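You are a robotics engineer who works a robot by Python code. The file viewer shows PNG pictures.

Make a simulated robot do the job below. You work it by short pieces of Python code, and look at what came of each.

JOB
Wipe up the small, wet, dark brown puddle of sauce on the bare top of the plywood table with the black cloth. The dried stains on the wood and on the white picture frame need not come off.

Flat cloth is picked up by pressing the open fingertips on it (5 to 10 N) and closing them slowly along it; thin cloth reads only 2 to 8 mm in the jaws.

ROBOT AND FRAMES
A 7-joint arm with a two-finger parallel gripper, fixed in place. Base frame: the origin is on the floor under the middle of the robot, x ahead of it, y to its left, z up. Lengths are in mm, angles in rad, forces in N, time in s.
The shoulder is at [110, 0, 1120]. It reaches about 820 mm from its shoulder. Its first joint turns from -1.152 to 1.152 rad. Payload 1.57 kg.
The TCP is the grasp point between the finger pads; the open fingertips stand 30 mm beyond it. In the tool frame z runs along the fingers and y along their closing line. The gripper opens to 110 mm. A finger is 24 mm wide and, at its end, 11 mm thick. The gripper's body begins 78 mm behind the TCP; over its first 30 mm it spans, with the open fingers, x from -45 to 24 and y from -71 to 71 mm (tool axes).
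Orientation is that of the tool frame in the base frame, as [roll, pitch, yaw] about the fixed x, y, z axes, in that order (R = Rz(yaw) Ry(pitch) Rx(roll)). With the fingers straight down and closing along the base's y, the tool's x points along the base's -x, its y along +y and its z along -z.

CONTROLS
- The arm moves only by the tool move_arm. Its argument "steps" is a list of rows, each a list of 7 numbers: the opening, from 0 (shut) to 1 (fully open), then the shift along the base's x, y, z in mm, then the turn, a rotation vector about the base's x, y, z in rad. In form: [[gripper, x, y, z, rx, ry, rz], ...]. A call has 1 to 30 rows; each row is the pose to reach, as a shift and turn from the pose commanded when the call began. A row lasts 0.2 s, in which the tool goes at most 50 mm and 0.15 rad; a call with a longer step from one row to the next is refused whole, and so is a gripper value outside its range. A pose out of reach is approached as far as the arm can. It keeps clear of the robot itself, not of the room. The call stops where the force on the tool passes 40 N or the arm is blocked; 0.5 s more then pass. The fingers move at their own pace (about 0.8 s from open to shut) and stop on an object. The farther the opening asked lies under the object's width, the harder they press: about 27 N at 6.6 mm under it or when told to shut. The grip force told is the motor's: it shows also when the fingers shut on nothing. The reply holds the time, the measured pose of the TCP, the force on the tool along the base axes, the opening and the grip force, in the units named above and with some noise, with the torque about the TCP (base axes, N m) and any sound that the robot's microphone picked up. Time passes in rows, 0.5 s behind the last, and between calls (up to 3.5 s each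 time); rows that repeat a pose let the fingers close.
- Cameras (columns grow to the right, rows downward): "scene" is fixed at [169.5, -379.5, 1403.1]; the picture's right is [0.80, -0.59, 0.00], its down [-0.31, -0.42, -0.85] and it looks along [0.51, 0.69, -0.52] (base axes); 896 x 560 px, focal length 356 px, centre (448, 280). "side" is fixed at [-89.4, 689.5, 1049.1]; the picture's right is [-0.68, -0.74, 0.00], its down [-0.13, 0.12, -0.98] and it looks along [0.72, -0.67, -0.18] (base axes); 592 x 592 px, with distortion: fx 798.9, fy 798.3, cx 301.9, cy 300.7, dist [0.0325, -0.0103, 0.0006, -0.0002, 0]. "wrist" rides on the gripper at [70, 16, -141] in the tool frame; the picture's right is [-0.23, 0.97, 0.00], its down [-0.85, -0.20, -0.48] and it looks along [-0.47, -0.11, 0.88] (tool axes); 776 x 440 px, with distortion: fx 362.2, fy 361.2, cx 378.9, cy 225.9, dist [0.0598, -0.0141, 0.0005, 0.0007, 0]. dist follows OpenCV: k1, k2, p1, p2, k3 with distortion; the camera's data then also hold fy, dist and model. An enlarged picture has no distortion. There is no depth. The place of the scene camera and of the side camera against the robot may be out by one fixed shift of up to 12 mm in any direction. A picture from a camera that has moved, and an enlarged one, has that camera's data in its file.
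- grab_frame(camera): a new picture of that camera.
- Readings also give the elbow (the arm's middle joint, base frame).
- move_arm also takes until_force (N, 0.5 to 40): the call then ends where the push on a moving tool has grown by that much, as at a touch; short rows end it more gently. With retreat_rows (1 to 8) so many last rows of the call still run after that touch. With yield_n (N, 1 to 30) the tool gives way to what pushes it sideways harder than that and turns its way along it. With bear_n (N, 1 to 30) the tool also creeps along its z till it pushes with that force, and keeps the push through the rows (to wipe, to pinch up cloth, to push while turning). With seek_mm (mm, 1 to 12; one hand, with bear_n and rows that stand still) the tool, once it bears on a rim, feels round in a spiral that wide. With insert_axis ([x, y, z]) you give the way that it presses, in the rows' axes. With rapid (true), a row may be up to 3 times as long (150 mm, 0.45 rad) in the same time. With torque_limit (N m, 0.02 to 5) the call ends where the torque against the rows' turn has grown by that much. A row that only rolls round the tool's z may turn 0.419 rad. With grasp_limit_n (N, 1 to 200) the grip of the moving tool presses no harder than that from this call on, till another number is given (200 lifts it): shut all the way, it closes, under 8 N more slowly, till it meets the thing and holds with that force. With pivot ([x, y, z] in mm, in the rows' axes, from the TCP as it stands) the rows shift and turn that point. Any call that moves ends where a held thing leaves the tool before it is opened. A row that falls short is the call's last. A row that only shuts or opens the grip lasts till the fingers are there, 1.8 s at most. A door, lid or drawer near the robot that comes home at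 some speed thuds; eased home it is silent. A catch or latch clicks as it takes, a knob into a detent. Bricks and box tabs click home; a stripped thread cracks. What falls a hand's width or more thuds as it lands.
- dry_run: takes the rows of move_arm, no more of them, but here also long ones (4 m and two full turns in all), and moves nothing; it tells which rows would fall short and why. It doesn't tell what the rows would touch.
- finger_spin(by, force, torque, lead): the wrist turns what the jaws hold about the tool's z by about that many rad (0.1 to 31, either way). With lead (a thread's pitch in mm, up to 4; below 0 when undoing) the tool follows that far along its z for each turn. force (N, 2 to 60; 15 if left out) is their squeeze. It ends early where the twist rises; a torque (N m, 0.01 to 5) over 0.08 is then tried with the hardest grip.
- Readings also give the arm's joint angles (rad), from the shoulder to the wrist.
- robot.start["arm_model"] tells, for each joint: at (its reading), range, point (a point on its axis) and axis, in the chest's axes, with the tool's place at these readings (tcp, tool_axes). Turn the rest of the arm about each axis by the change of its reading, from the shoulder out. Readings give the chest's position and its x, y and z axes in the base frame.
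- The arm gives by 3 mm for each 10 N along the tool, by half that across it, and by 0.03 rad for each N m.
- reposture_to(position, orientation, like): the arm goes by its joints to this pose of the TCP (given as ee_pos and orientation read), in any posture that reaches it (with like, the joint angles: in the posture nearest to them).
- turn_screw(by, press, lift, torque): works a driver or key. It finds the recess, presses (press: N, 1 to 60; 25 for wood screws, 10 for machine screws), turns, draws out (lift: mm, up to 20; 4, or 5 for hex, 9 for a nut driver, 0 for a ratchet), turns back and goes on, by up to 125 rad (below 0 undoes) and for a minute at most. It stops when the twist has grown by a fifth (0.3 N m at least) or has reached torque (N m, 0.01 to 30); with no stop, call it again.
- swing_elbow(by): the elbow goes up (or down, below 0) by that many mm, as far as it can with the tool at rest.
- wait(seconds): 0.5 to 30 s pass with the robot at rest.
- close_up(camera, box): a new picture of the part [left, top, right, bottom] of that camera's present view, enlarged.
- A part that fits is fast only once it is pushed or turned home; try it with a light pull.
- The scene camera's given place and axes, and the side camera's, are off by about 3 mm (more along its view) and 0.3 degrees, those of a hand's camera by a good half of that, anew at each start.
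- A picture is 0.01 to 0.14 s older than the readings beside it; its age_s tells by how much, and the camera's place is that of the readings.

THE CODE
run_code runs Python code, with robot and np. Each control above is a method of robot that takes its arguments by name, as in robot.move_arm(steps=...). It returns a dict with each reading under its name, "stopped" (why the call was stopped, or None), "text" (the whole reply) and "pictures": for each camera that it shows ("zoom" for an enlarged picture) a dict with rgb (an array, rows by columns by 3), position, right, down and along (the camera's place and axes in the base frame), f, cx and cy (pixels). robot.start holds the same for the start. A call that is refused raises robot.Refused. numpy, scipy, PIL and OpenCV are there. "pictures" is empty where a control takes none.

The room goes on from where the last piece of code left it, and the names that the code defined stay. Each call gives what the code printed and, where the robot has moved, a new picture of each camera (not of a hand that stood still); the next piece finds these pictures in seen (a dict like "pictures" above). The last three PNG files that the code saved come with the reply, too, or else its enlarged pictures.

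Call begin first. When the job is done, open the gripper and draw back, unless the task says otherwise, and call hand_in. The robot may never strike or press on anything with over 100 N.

Request:
begin()

```text
The code runs in /workdir/runs/start0.
time_s: 0.0
ee_pos: [252.5, 317.0, 1000.8]
orientation: [3.139, 0.001, -3.14]
ft_force: [0.0, -0.6, 0.0]
wrist_torque: [0.0, 0.0, 0.0]
width: 109.8
gripper_force: 0.1
joint angles: [-0.869, 0.469, 0.538, 2.084, -0.375, 0.682, 1.655]
elbow: [210.1, 141.3, 1409.4]
chest position: [108.4, -0.3, 1119.6]
chest axes: [[1.0, 0.0, 0.0], [0.0, 1.0, 0.0], [0.0, 0.0, 1.0]]
at 0 s; pictures: scene, wrist, side
```

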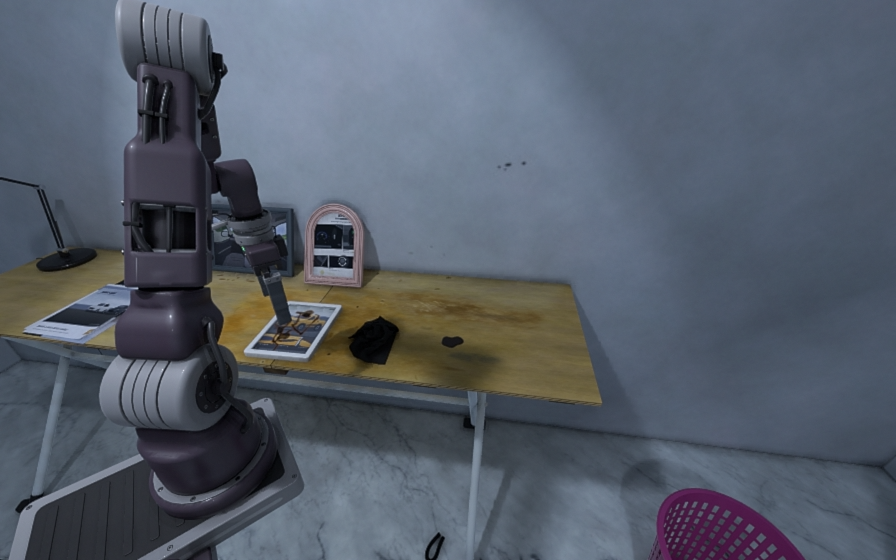

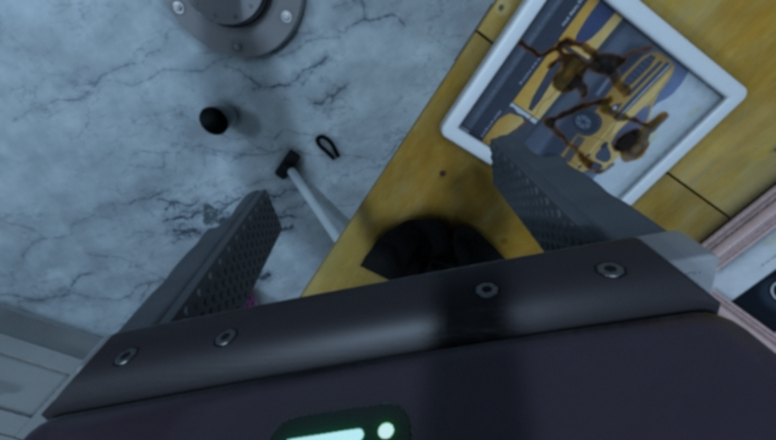

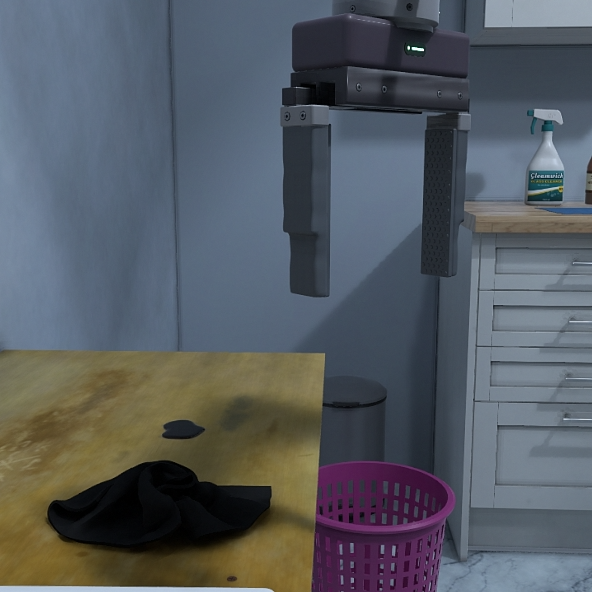

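```python
print(robot.start.keys())
for k,p in robot.start['pictures'].items():
    print(k,{a:(b if a!='rgb' else b.shape) for a,b in p.items()})
print(robot.start['arm_model'])
a=robot.close_up(camera='scene',box=[320,280,500,400])
b=robot.close_up(camera='side',box=[20,380,320,590])
```

```text
dict_keys(['stopped', 'text', 'time_s', 'ee_pos', 'orientation', 'ft_force', 'wrist_torque', 'width', 'gripper_force', 'joint angles', 'elbow', 'chest position', 'chest axes', 'pictures', 'arm_model'])
scene {'position': array([ 169.5, -379.5, 1403.1]), 'right': array([ 0.8043, -0.5943,  0.    ]), 'down': array([-0.3099, -0.4195, -0.8532]), 'along': array([ 0.5071,  0.6862, -0.5215]), 'f': 355.6, 'cx': 448.0, 'cy': 280.0, 'age_s': 0.052, 'rgb': (560, 896, 3)}
wrist {'position': array([ 182.1,  333.7, 1140.6]), 'right': array([2.270e-01, 9.738e-01, 9.000e-04]), 'down': array([ 0.8543, -0.1996,  0.4799]), 'along': array([ 0.4677, -0.1082, -0.8773]), 'f': 362.2, 'cx': 378.9, 'cy': 225.9, 'fy': 361.2, 'dist': array([ 0.0598, -0.0141,  0.0005,  0.0007,  0.    ]), 'model': 'radial', 'age_s': 0.03, 'rgb': (440, 776, 3)}
side {'position': array([ -89.4,  689.5, 1049.1]), 'right': array([-0.6765, -0.7364,  0.    ]), 'down': array([-0.1306,  0.12  , -0.9841]), 'along': array([ 0.7247, -0.6658, -0.1774]), 'f': 798.9, 'cx': 301.9, 'cy': 300.7, 'fy': 798.3, 'dist': array([ 0.0325, -0.0103,  0.0006, -0.0002,  0.    ]), 'model': 'radial', 'age_s': 0.037, 'rgb': (592, 592, 3)}
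{'at': [-0.8697, 0.46897, 0.53704, 2.08322, -0.37577, 0.68173, 1.65492], 'range': [[-1.11701, 1.11701], [-1.46608, 2.05949], [-2.56563, 2.56563], [0.03491, 2.56563], [-2.86234, 2.86234], [-2.00713, 2.00713], [-3.00197, 3.00197]], 'point': [[0.0, 0.0, -114.0], [0.0, 0.0, 0.0], [29.4, 34.9, 90.0], [100.9, 140.8, 289.6], [105.0, 210.0, 245.0], [142.5, 318.1, 116.5], [142.5, 318.2, 52.5]], 'axis': [[0.0, 0.0, -1.0], [-0.7641, 0.6451, 0.0], [0.2916, 0.3454, 0.892], [-0.9509, 0.2056, 0.2312], [-0.0527, 0.6288, -0.7758], [-0.9965, -0.084, -0.0004], [0.0003, 0.0012, -1.0]], 'slides': [False, False, False, False, False, False, False], 'tcp': [142.5, 318.4, -120.5], 'tool_axes': [[-1.0, 0.0, -0.0003], [0.0, 1.0, 0.0012], [0.0003, 0.0012, -1.0]]}
at 0 s; pictures: 002_zoom.png, 003_zoom.png
```

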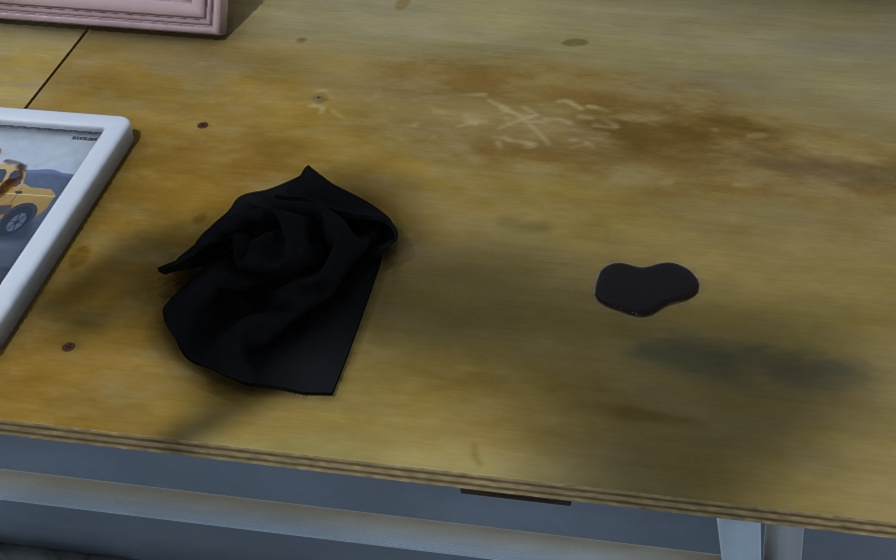

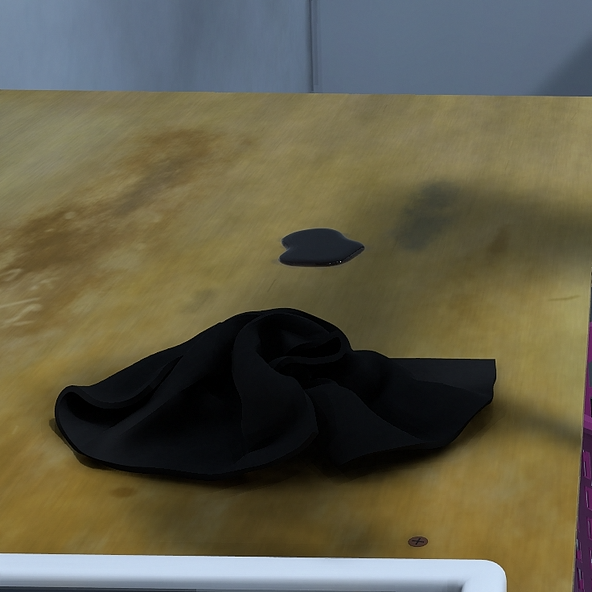

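```python
import cv2
from PIL import Image
def ray(p,u,v):
    if 'dist' in p and p['dist'] is not None:
        K=np.array([[p['f'],0,p['cx']],[0,p.get('fy',p['f']),p['cy']],[0,0,1.]])
        x,y=cv2.undistortPoints(np.array([[[u,v]]],float),K,np.array(p['dist'],float))[0,0]
    else:
        x=(u-p['cx'])/p['f'];y=(v-p['cy'])/p.get('fy',p['f'])
    d=np.array(p['along'])+x*np.array(p['right'])+y*np.array(p['down'])
    return np.array(p['position'],float),d/np.linalg.norm(d)
def tri(*rs):
    A=np.zeros((3,3));b=np.zeros(3)
    for o,d in rs:
        M=np.eye(3)-np.outer(d,d);A+=M;b+=M@o
    X=np.linalg.solve(A,b)
    return X.round(1),[round(float(np.linalg.norm(np.cross(X-o,d))),1) for o,d in rs]
def onz(p,u,v,z):
    o,d=ray(p,u,v);return (o+d*(z-o[2])/d[2]).round(1)
def proj(p,X):
    r=np.array(X,float)-p['position']
    c=np.array([r@p['right'],r@p['down'],r@p['along']])
    K=np.array([[p['f'],0,p['cx']],[0,p.get('fy',p['f']),p['cy']],[0,0,1.]])
    return cv2.projectPoints(c[None],np.zeros(3),np.zeros(3),K,np.array(p.get('dist',np.zeros(5)),float))[0][0,0]
A0=a['pictures']['zoom'];B0=b['pictures']['zoom']
S0=robot.start['pictures']
print('puddle',tri(ray(A0,646,287),ray(B0,320,247)))
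print('screw',tri(ray(A0,68,347),ray(B0,418,541)))
print('cloth corner',tri(ray(A0,334,394),ray(B0,495,360)))
print('table corner',tri(ray(S0['scene'],602,403),ray(S0['side'],325,353)))
print('cloth top',tri(ray(A0,290,215),ray(B0,280,312)))
```

```text
puddle (array([623.1, 213.2, 750.6]), [1.4, 1.4])
screw (array([332.3, 367.4, 750.4]), [2.5, 2.5])
cloth corner (array([434.5, 244.2, 751.8]), [2.2, 2.2])
table corner (array([ 771.1, -151.1,  748.8]), [1.7, 1.7])
cloth top (array([462. , 343.1, 795.5]), [0.3, 0.3])
at 0 s; pictures: none, as the robot has not moved
```

```python
Z=750
for n,(u,v) in dict(pl=(596,290),pr=(699,285),pt=(660,263),pb=(643,317),c1=(159,270),c2=(307,168),c3=(397,235),c4=(334,394),c5=(200,367),c6=(164,315),fr=(135,130),fr2=(0,350),e1=(0,423),e2=(896,518),pink=(226,38)).items():
    print(n,onz(A0,u,v,Z))
for n,(u,v) in dict(c_back=(570,284),c_front=(602,403),front=(240,362),back=(380,271)).items(): print(n,onz(S0['scene'],u,v,Z))
im=A0['rgb'].astype(float); Image.fromarray(np.clip(255*(im/255)**0.45,0,255).astype('uint8')).save('a.png')
im=B0['rgb'].astype(float); Image.fromarray(np.clip(255*(im/255)**0.45,0,255).astype('uint8')).save('b.png')
```

```text
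pl [596.8 227.6 750. ]
pr [648.2 195.1 750. ]
pt [641.7 224.5 750. ]
pb [605.1 192.7 750. ]
c1 [397.7 396.9 750. ]
c2 [514.9 434.6 750. ]
c3 [528. 341. 750.]
c4 [433.2 243.7 750. ]
c5 [383.3 306.3 750. ]
c6 [384.2 358.  750. ]
fr [441.7 540.7 750. ]
fr2 [298.6 385.5 750. ]
e1 [280.  330.4 750. ]
e2 [6.185e+02 5.000e-01 7.500e+02]
pink [539.5 609.8 750. ]
c_back [1128.1  207.8  750. ]
c_front [ 767.9 -152.6  750. ]
front [137.8 472.6 750. ]
back [641.3 679.3 750. ]
at 0 s; pictures: a.png, b.png
```

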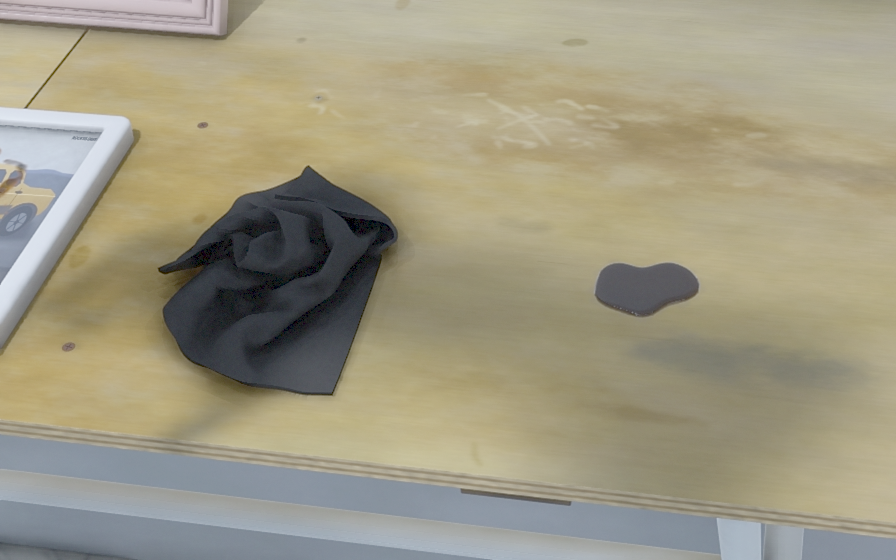

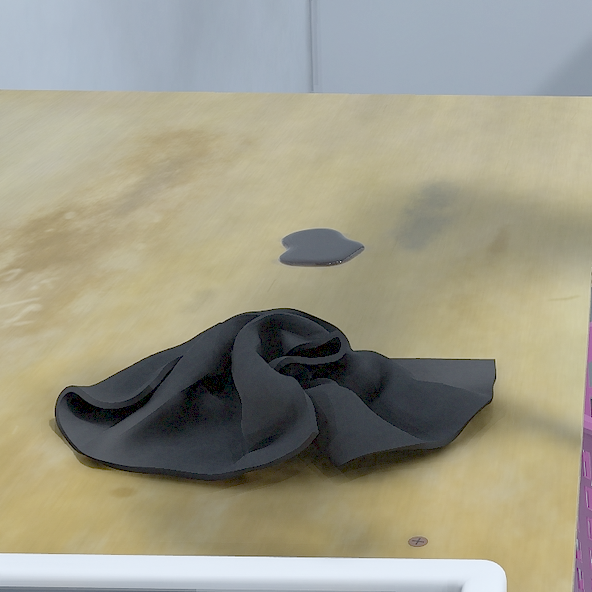

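```python
from scipy.spatial.transform import Rotation as Rot
cmd={'p':np.array(robot.start['ee_pos'],float),'R':Rot.from_euler('xyz',robot.start['orientation']),'g':1.0}
last=robot.start
def Rdown(yaw=0): return Rot.from_euler('z',yaw)*Rot.from_matrix(np.diag([-1.,1,-1]))
def show(r):
    print({k:r.get(k) for k in ['stopped','time_s','ee_pos','orientation','ft_force','wrist_torque','width','gripper_force']})
def rows_to(p,R=None,g=None,step=35,rstep=0.1):
    p0=np.array(last['ee_pos'],float);R0=Rot.from_euler('xyz',last['orientation'])
    d=np.array(p,float)-p0
    rv=np.zeros(3) if R is None else (R*R0.inv()).as_rotvec()
    n=int(max(1,np.ceil(np.linalg.norm(d)/step),np.ceil(np.linalg.norm(rv)/rstep)))
    g=cmd['g'] if g is None else g
    return [[g,*(d*i/n),*(rv*i/n)] for i in range(1,n+1)]
def mv(rows,**k):
    global last
    rows=[[float(x) for x in r] for r in rows]
    last=robot.move_arm(steps=rows,**k);cmd['g']=rows[-1][0];show(last);return last
def go(p,R=None,g=None,step=35,rstep=0.1,**k): return mv(rows_to(p,R,g,step,rstep),**k)
def gam(p,name,g=0.5):
    im=p['rgb'].astype(float); Image.fromarray(np.clip(255*(im/255)**g,0,255).astype('uint8')).save(name)
r=go([440,330,960],Rdown(0))
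print(r['text'])
```

```text
{'stopped': None, 'time_s': 1.9, 'ee_pos': [442.3, 331.7, 960.0], 'orientation': [3.141, 0.001, -3.14], 'ft_force': [0.2, -0.8, -0.2], 'wrist_torque': [0.0, 0.02, 0.01], 'width': 109.8, 'gripper_force': 0.1}
time_s: 1.9
ee_pos: [442.3, 331.7, 960.0]
orientation: [3.141, 0.001, -3.14]
ft_force: [0.2, -0.8, -0.2]
wrist_torque: [0.0, 0.02, 0.01]
width: 109.8
gripper_force: 0.1
joint angles: [-0.571, 0.826, 0.52, 1.553, -0.487, 0.895, 1.262]
elbow: [322.6, 154.1, 1331.7]
joints allow a turn about the tool's z of: [2.443, -4.712]
chest position: [108.4, -0.3, 1119.6]
chest axes: [[1.0, 0.0, 0.0], [0.0, 1.0, 0.0], [0.0, 0.0, 1.0]]
at 2 s; pictures: scene, wrist, side
```

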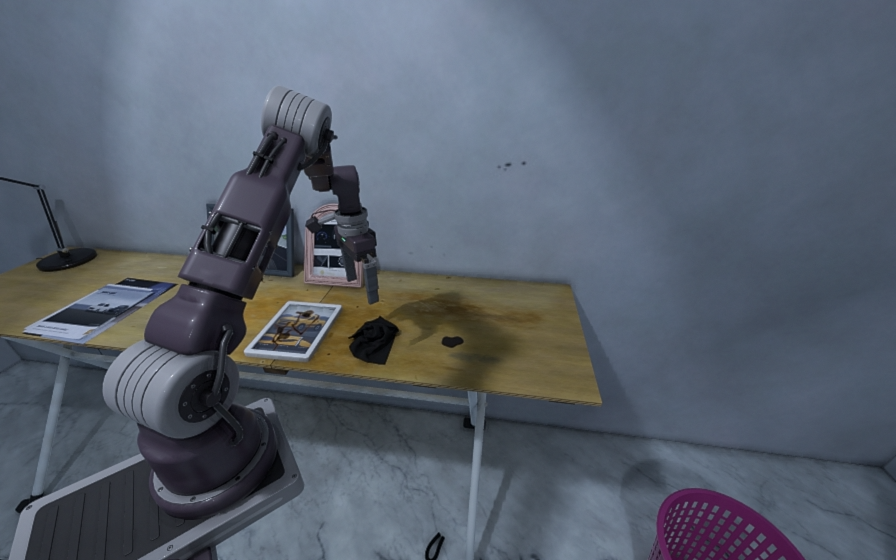

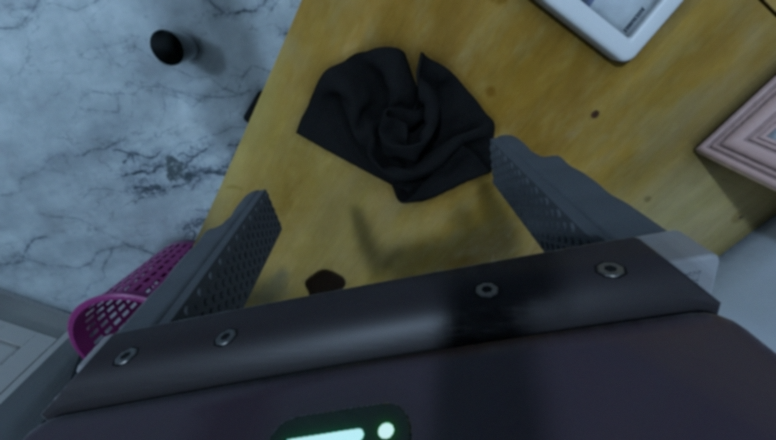

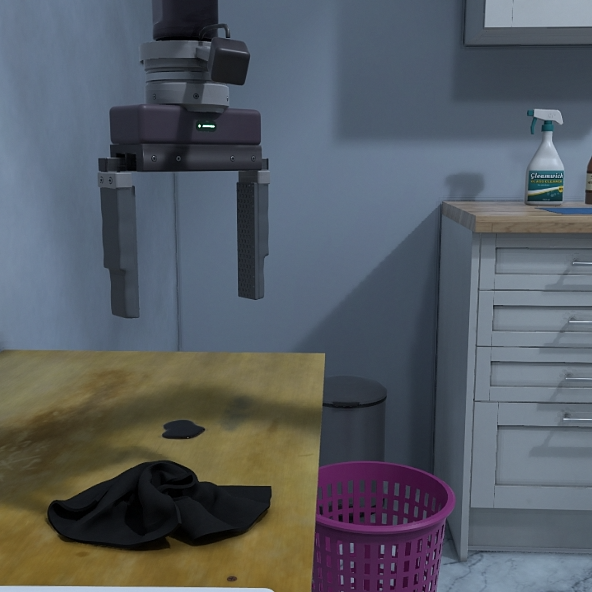

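```python
w=robot.close_up(camera='wrist',box=[270,30,530,220])['pictures']['zoom']
gam(w,'w.png',0.45)
def topmap(p,x0,x1,y0,y1,z=750,s=3,g=0.6,grid=50):
    xs=np.arange(x0,x1,1/s);ys=np.arange(y1,y0,-1/s)
    X,Y=np.meshgrid(xs,ys)
    r=np.stack([X,Y,np.full_like(X,z)],-1)-p['position']
    x=(r@p['right'])/(r@p['along']);y=(r@p['down'])/(r@p['along'])
    if p.get('dist') is not None:
        k1,k2,p1,p2,k3=p['dist'];r2=x*x+y*y;f=1+k1*r2+k2*r2*r2+k3*r2**3
        x,y=x*f+2*p1*x*y+p2*(r2+2*x*x),y*f+p1*(r2+2*y*y)+2*p2*x*y
    im=cv2.remap(p['rgb'],(x*p['f']+p['cx']).astype('f4'),(y*p.get('fy',p['f'])+p['cy']).astype('f4'),cv2.INTER_CUBIC)
    im=np.clip(255*(im/255.)**g,0,255).astype('uint8').copy()
    if grid:
        for gx in range(int(np.ceil(x0/grid)*grid),x1,grid):
            for gy in range(int(np.ceil(y0/grid)*grid),y1,grid):
                cv2.drawMarker(im,(int((gx-x0)*s),int((y1-gy)*s)),(0,255,255),cv2.MARKER_CROSS,6,1)
            cv2.putText(im,str(gx),(int((gx-x0)*s),12),0,0.4,(255,0,0))
        for gy in range(int(np.ceil(y0/grid)*grid),y1,grid): cv2.putText(im,str(gy),(0,int((y1-gy)*s)),0,0.4,(255,0,0))
    return im
Image.fromarray(topmap(w,350,570,220,450,z=765,g=0.45)).save('t.png')
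W0=seen['wrist'];Wz0=w
print(tri(ray(W0,297,131),ray(A0,334,394),ray(B0,495,360)), onz(W0,297,131,751), onz(W0,326,281,751))
```

```text
(array([436.8, 246.6, 750.4]), [4.4, 3.8, 3.2]) [439.7 249.9 751. ] [617.9 223.8 751. ]
at 2 s; pictures: w.png, t.png
```

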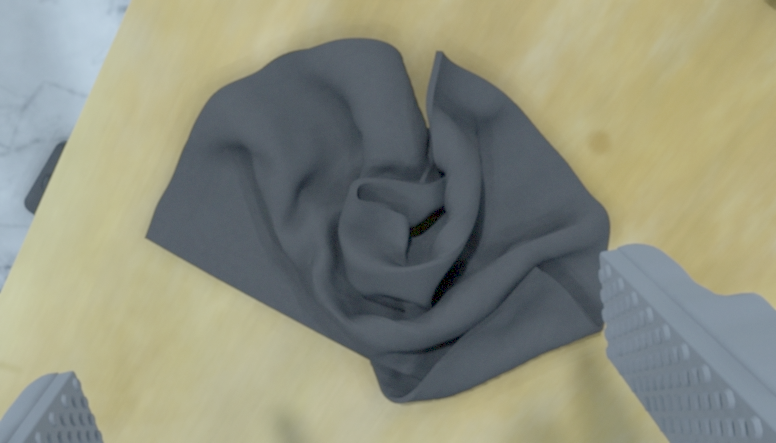

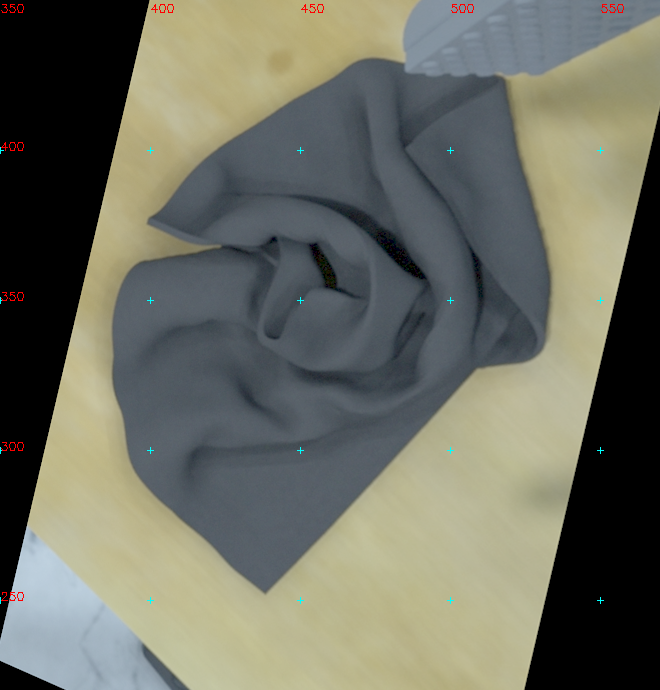

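```python
r=go([461,345,840],Rdown(0),g=0.8,step=25)
gam(r['pictures']['wrist'],'w.png',0.5)
```

```text
{'stopped': None, 'time_s': 3.3, 'ee_pos': [458.7, 344.6, 838.4], 'orientation': [-3.14, -0.006, -3.141], 'ft_force': [0.1, -0.1, -0.2], 'wrist_torque': [0.03, -0.02, -0.01], 'width': 87.9, 'gripper_force': 0.0}
Traceback (most recent call last):
  File "code6", line 3, in <module>
    gam(r['pictures']['wrist'],'w.png',0.5)
        ~~~~~~~~~~~~~^^^^^^^^^
KeyError: 'wrist'
at 3 s; pictures: scene, wrist, side
```

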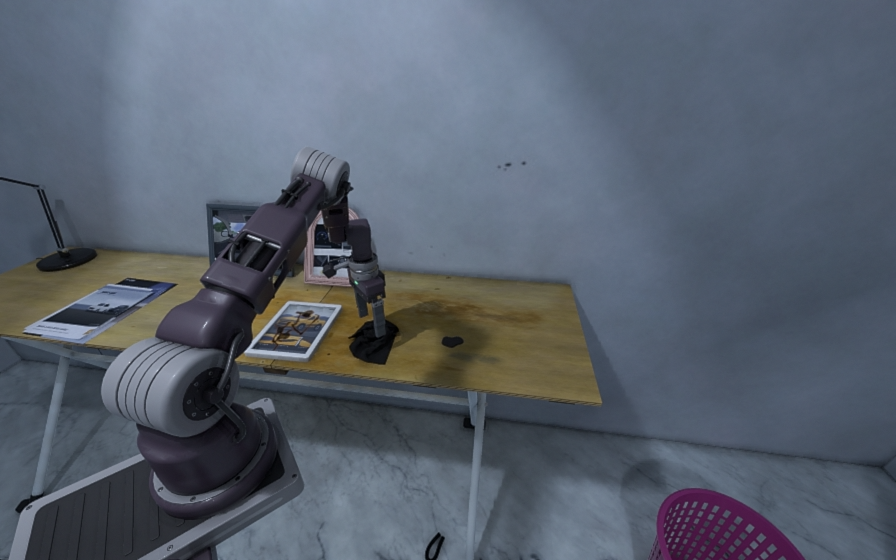

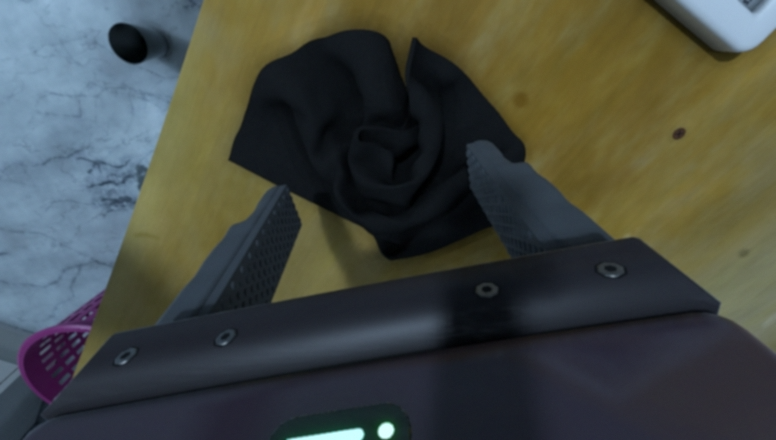

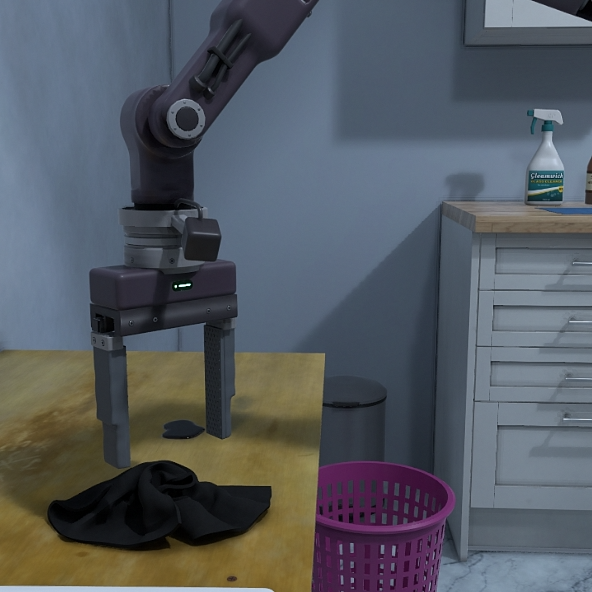

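```python
r=go([459,347,800],Rdown(0),g=0.8,step=15,until_force=5)
r=mv([[0.8,0,0,-2*i,0,0,0] for i in range(1,14)],until_force=4)
print(r['text'])
```

```text
{'stopped': None, 'time_s': 5.3, 'ee_pos': [460.2, 347.0, 799.5], 'orientation': [-3.141, 0.0, -3.141], 'ft_force': [-0.3, -0.1, 0.4], 'wrist_torque': [0.01, 0.04, -0.02], 'width': 87.9, 'gripper_force': 0.0}
{'stopped': "stopped in row 12: the force on the tool changed by as much as was asked; the commanded pose now lies on the row's line, as far along as the tool got", 'time_s': 8.2, 'ee_pos': [459.5, 346.9, 782.7], 'orientation': [-3.141, 0.0, -3.141], 'ft_force': [0.0, 0.3, 1.2], 'wrist_torque': [-0.04, 0.0, -0.02], 'width': 87.9, 'gripper_force': 0.1}
time_s: 8.2
ee_pos: [459.5, 346.9, 782.7]
orientation: [-3.141, 0.0, -3.141]
ft_force: [0.0, 0.3, 1.2]
wrist_torque: [-0.04, 0.0, -0.02]
width: 87.9
gripper_force: 0.1
joint angles: [-0.665, 1.237, 0.367, 1.407, -0.627, 0.614, 1.325]
elbow: [359.3, 212.2, 1207.2]
joints allow a turn about the tool's z of: [2.443, -4.712]
chest position: [108.4, -0.3, 1119.6]
chest axes: [[1.0, 0.0, 0.0], [0.0, 1.0, 0.0], [0.0, 0.0, 1.0]]
stopped in row 12: the force on the tool changed by as much as was asked; the commanded pose now lies on the row's line, as far along as the tool got
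at 8 s; pictures: scene, wrist, side
```

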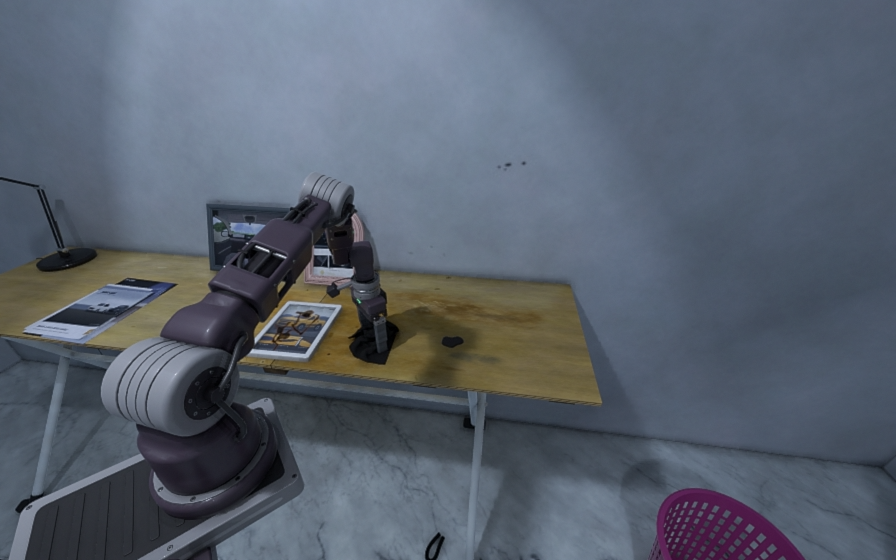

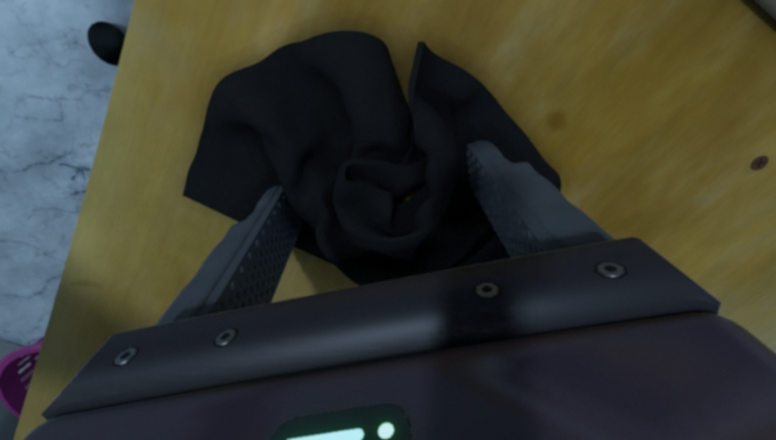

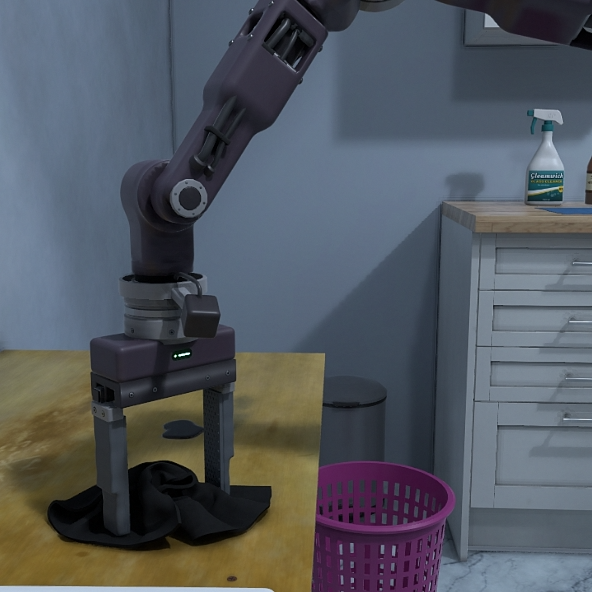

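```python
rows=[[0.8,0,0,4,0,0,0]]+[[g,0,0,4,0,0,0] for g in np.linspace(0.76,0,16)]+[[0,0,0,4,0,0,0]]*3
r=mv(rows)
z=robot.close_up(camera='side',box=[20,380,320,590])['pictures']['zoom'];gam(z,'b.png')
z=robot.close_up(camera='scene',box=[320,280,500,400])['pictures']['zoom'];gam(z,'a.png')
```

```text
{'stopped': None, 'time_s': 14.4, 'ee_pos': [458.9, 345.9, 786.3], 'orientation': [-3.141, 0.0, -3.141], 'ft_force': [0.6, -0.1, 1.0], 'wrist_torque': [-0.03, 0.0, 0.01], 'width': 9.2, 'gripper_force': 27.0}
at 14 s; pictures: scene, wrist, side, b.png, a.png
```

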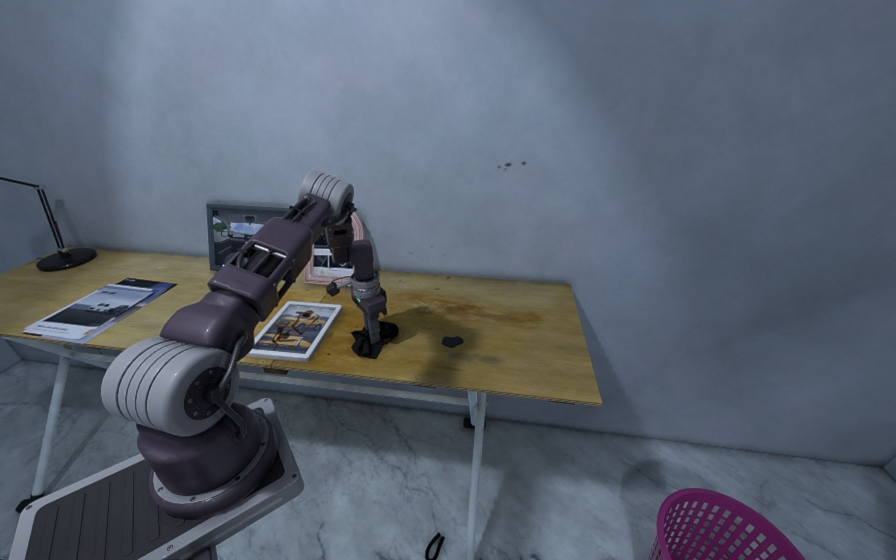

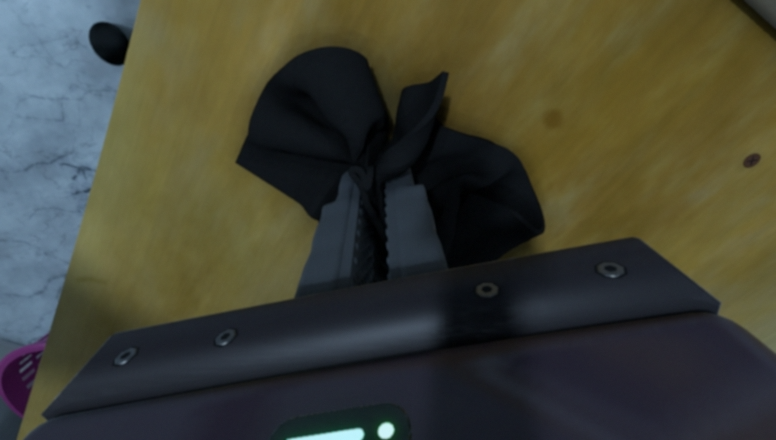

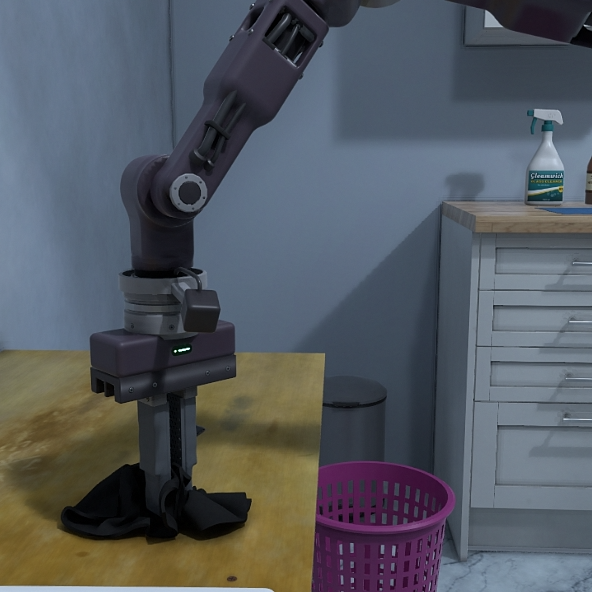

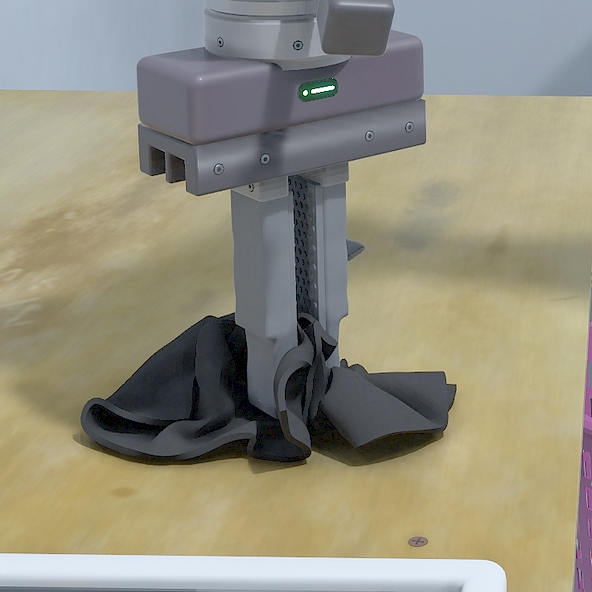

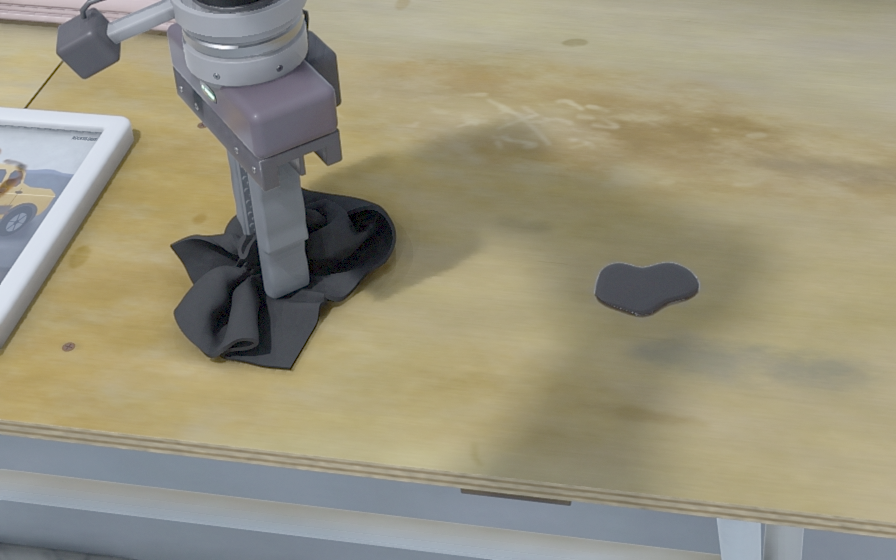

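```python
r=go([459,346,890],Rdown(0),g=0,step=12)
z=robot.close_up(camera='side',box=[20,290,320,590])['pictures']['zoom'];gam(z,'b.png')
z=robot.close_up(camera='scene',box=[320,280,500,400])['pictures']['zoom'];gam(z,'a.png')
```

```text
{'stopped': None, 'time_s': 16.6, 'ee_pos': [459.0, 347.0, 892.7], 'orientation': [-3.141, 0.0, 3.14], 'ft_force': [0.6, 0.2, -0.1], 'wrist_torque': [-0.05, 0.04, -0.01], 'width': 9.2, 'gripper_force': 26.7}
at 18 s; pictures: scene, wrist, side, b.png, a.png
```

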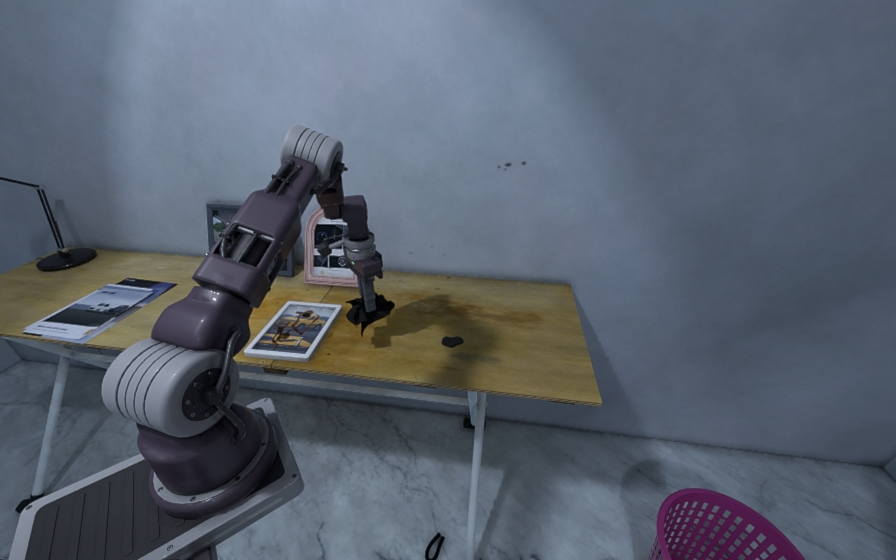

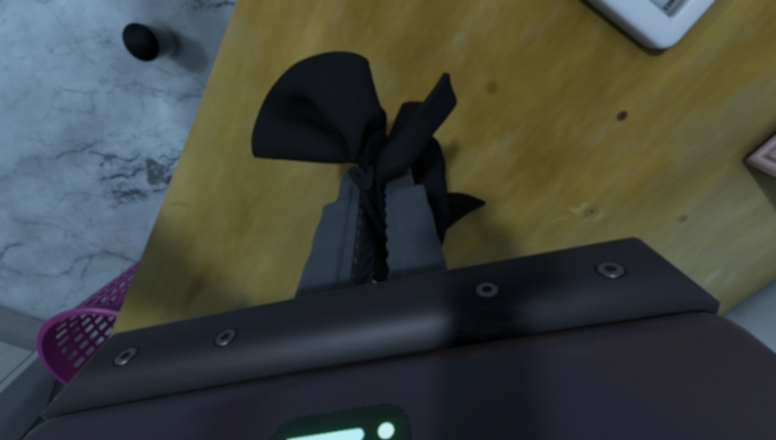

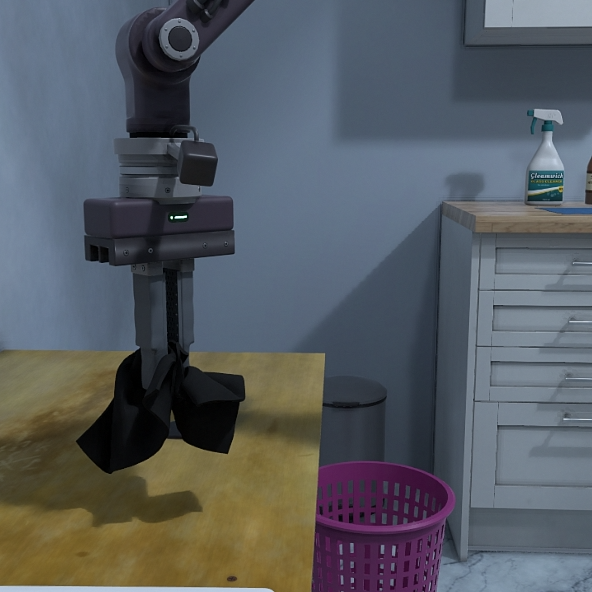

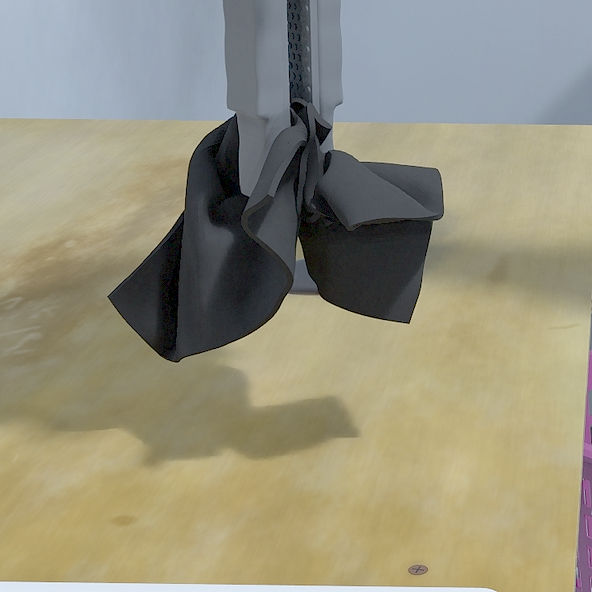

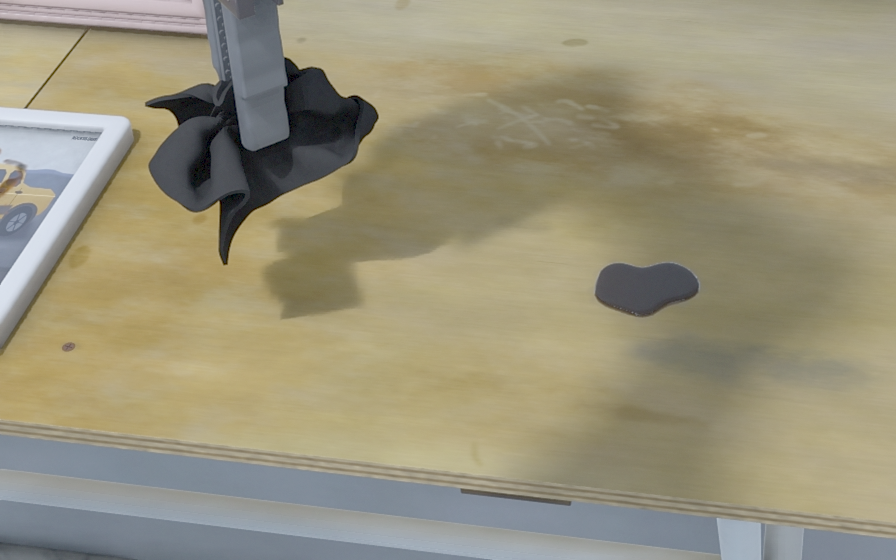

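```python
r=go([640,115,900],Rdown(0),g=0,step=25)
Wp=robot.grab_frame(camera='wrist')['pictures']['wrist']
u,v=proj(Wp,[622,216,751]);print(u,v)
z=robot.close_up(camera='wrist',box=[int(u-120),max(0,int(v-90)),int(u+120),int(v+90)])['pictures']['zoom'];Wz1=z
Image.fromarray(np.hstack([topmap(z,550,700,140,290,z=751),topmap(A0,550,700,140,290,z=751)])).save('t.png')
```

```text
{'stopped': None, 'time_s': 20.5, 'ee_pos': [640.4, 113.9, 898.6], 'orientation': [-3.14, 0.005, 3.135], 'ft_force': [0.2, 0.4, -0.9], 'wrist_torque': [-0.01, -0.03, 0.02], 'width': 9.2, 'gripper_force': 27.1}
512.424309359287 71.45400578170043
at 21 s; pictures: scene, wrist, side, t.png
```

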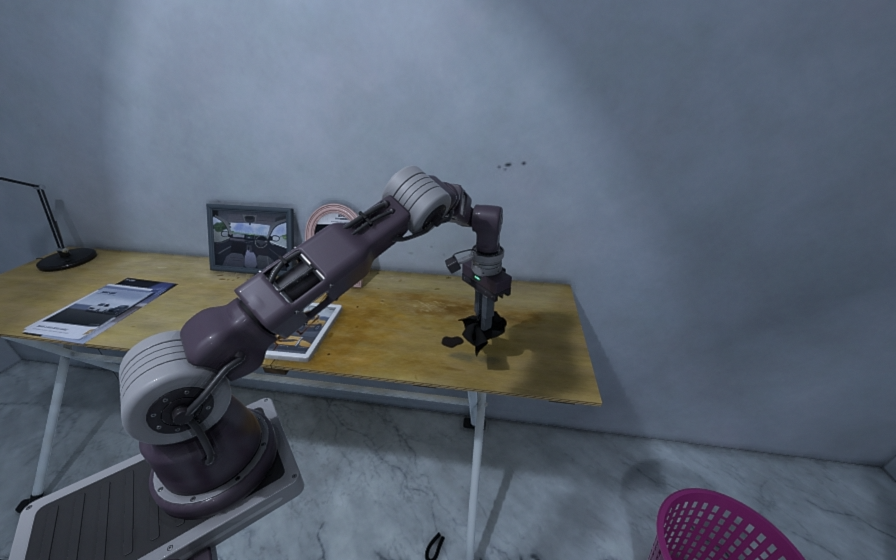

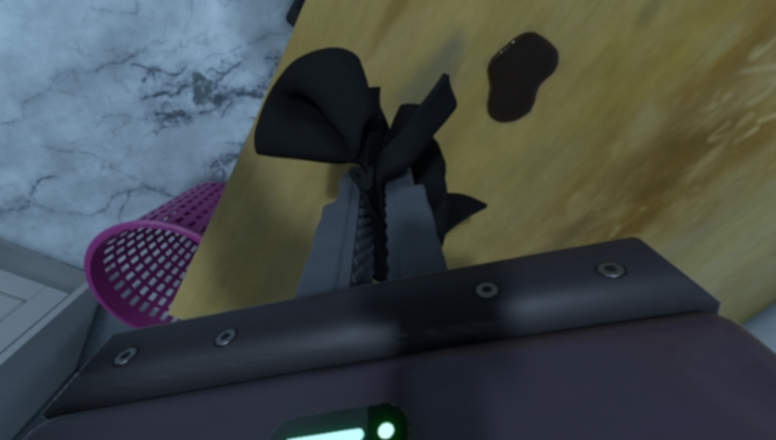

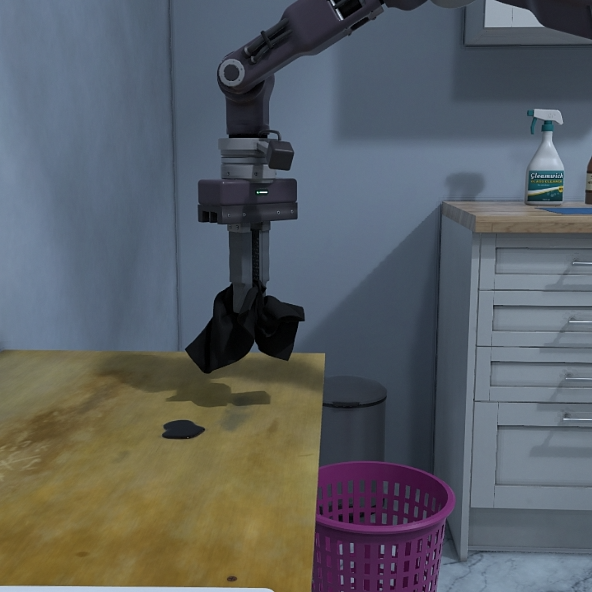

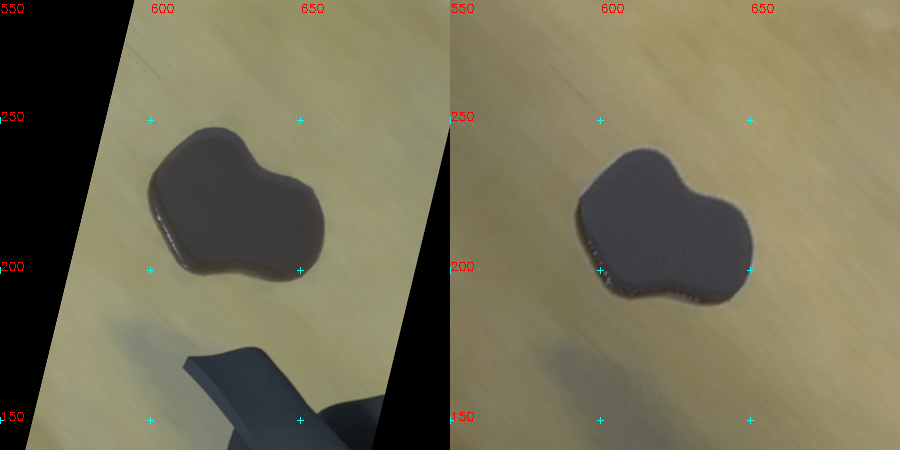

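```python
r=go([572,221,890],Rdown(0),g=0,step=25)
r=go([572,221,803],Rdown(0),g=0,step=8,until_force=5)
r=mv([[0,0,0,-1.5*i,0,0,0] for i in range(1,18)],until_force=4)
z=robot.close_up(camera='side',box=[60,320,300,520])['pictures']['zoom'];gam(z,'b.png')
z=robot.close_up(camera='scene',box=[370,290,510,390])['pictures']['zoom'];gam(z,'a.png')
```

```text
{'stopped': None, 'time_s': 23.0, 'ee_pos': [569.5, 224.1, 889.6], 'orientation': [-3.141, 0.002, -3.141], 'ft_force': [0.0, 0.2, 0.0], 'wrist_torque': [-0.01, -0.01, 0.0], 'width': 9.2, 'gripper_force': 26.8}
{'stopped': None, 'time_s': 27.2, 'ee_pos': [573.5, 220.0, 802.8], 'orientation': [3.141, 0.0, -3.141], 'ft_force': [-0.2, 0.5, 0.0], 'wrist_torque': [0.02, -0.01, -0.03], 'width': 9.2, 'gripper_force': 27.0}
{'stopped': "stopped in row 15: the force on the tool changed by as much as was asked; the commanded pose now lies on the row's line, as far along as the tool got", 'time_s': 30.8, 'ee_pos': [574.7, 219.7, 785.2], 'orientation': [3.141, 0.0, -3.141], 'ft_force': [-0.4, 0.3, 2.2], 'wrist_torque': [0.01, 0.03, -0.05], 'width': 9.2, 'gripper_force': 26.4}
at 31 s; pictures: scene, wrist, side, b.png, a.png
```

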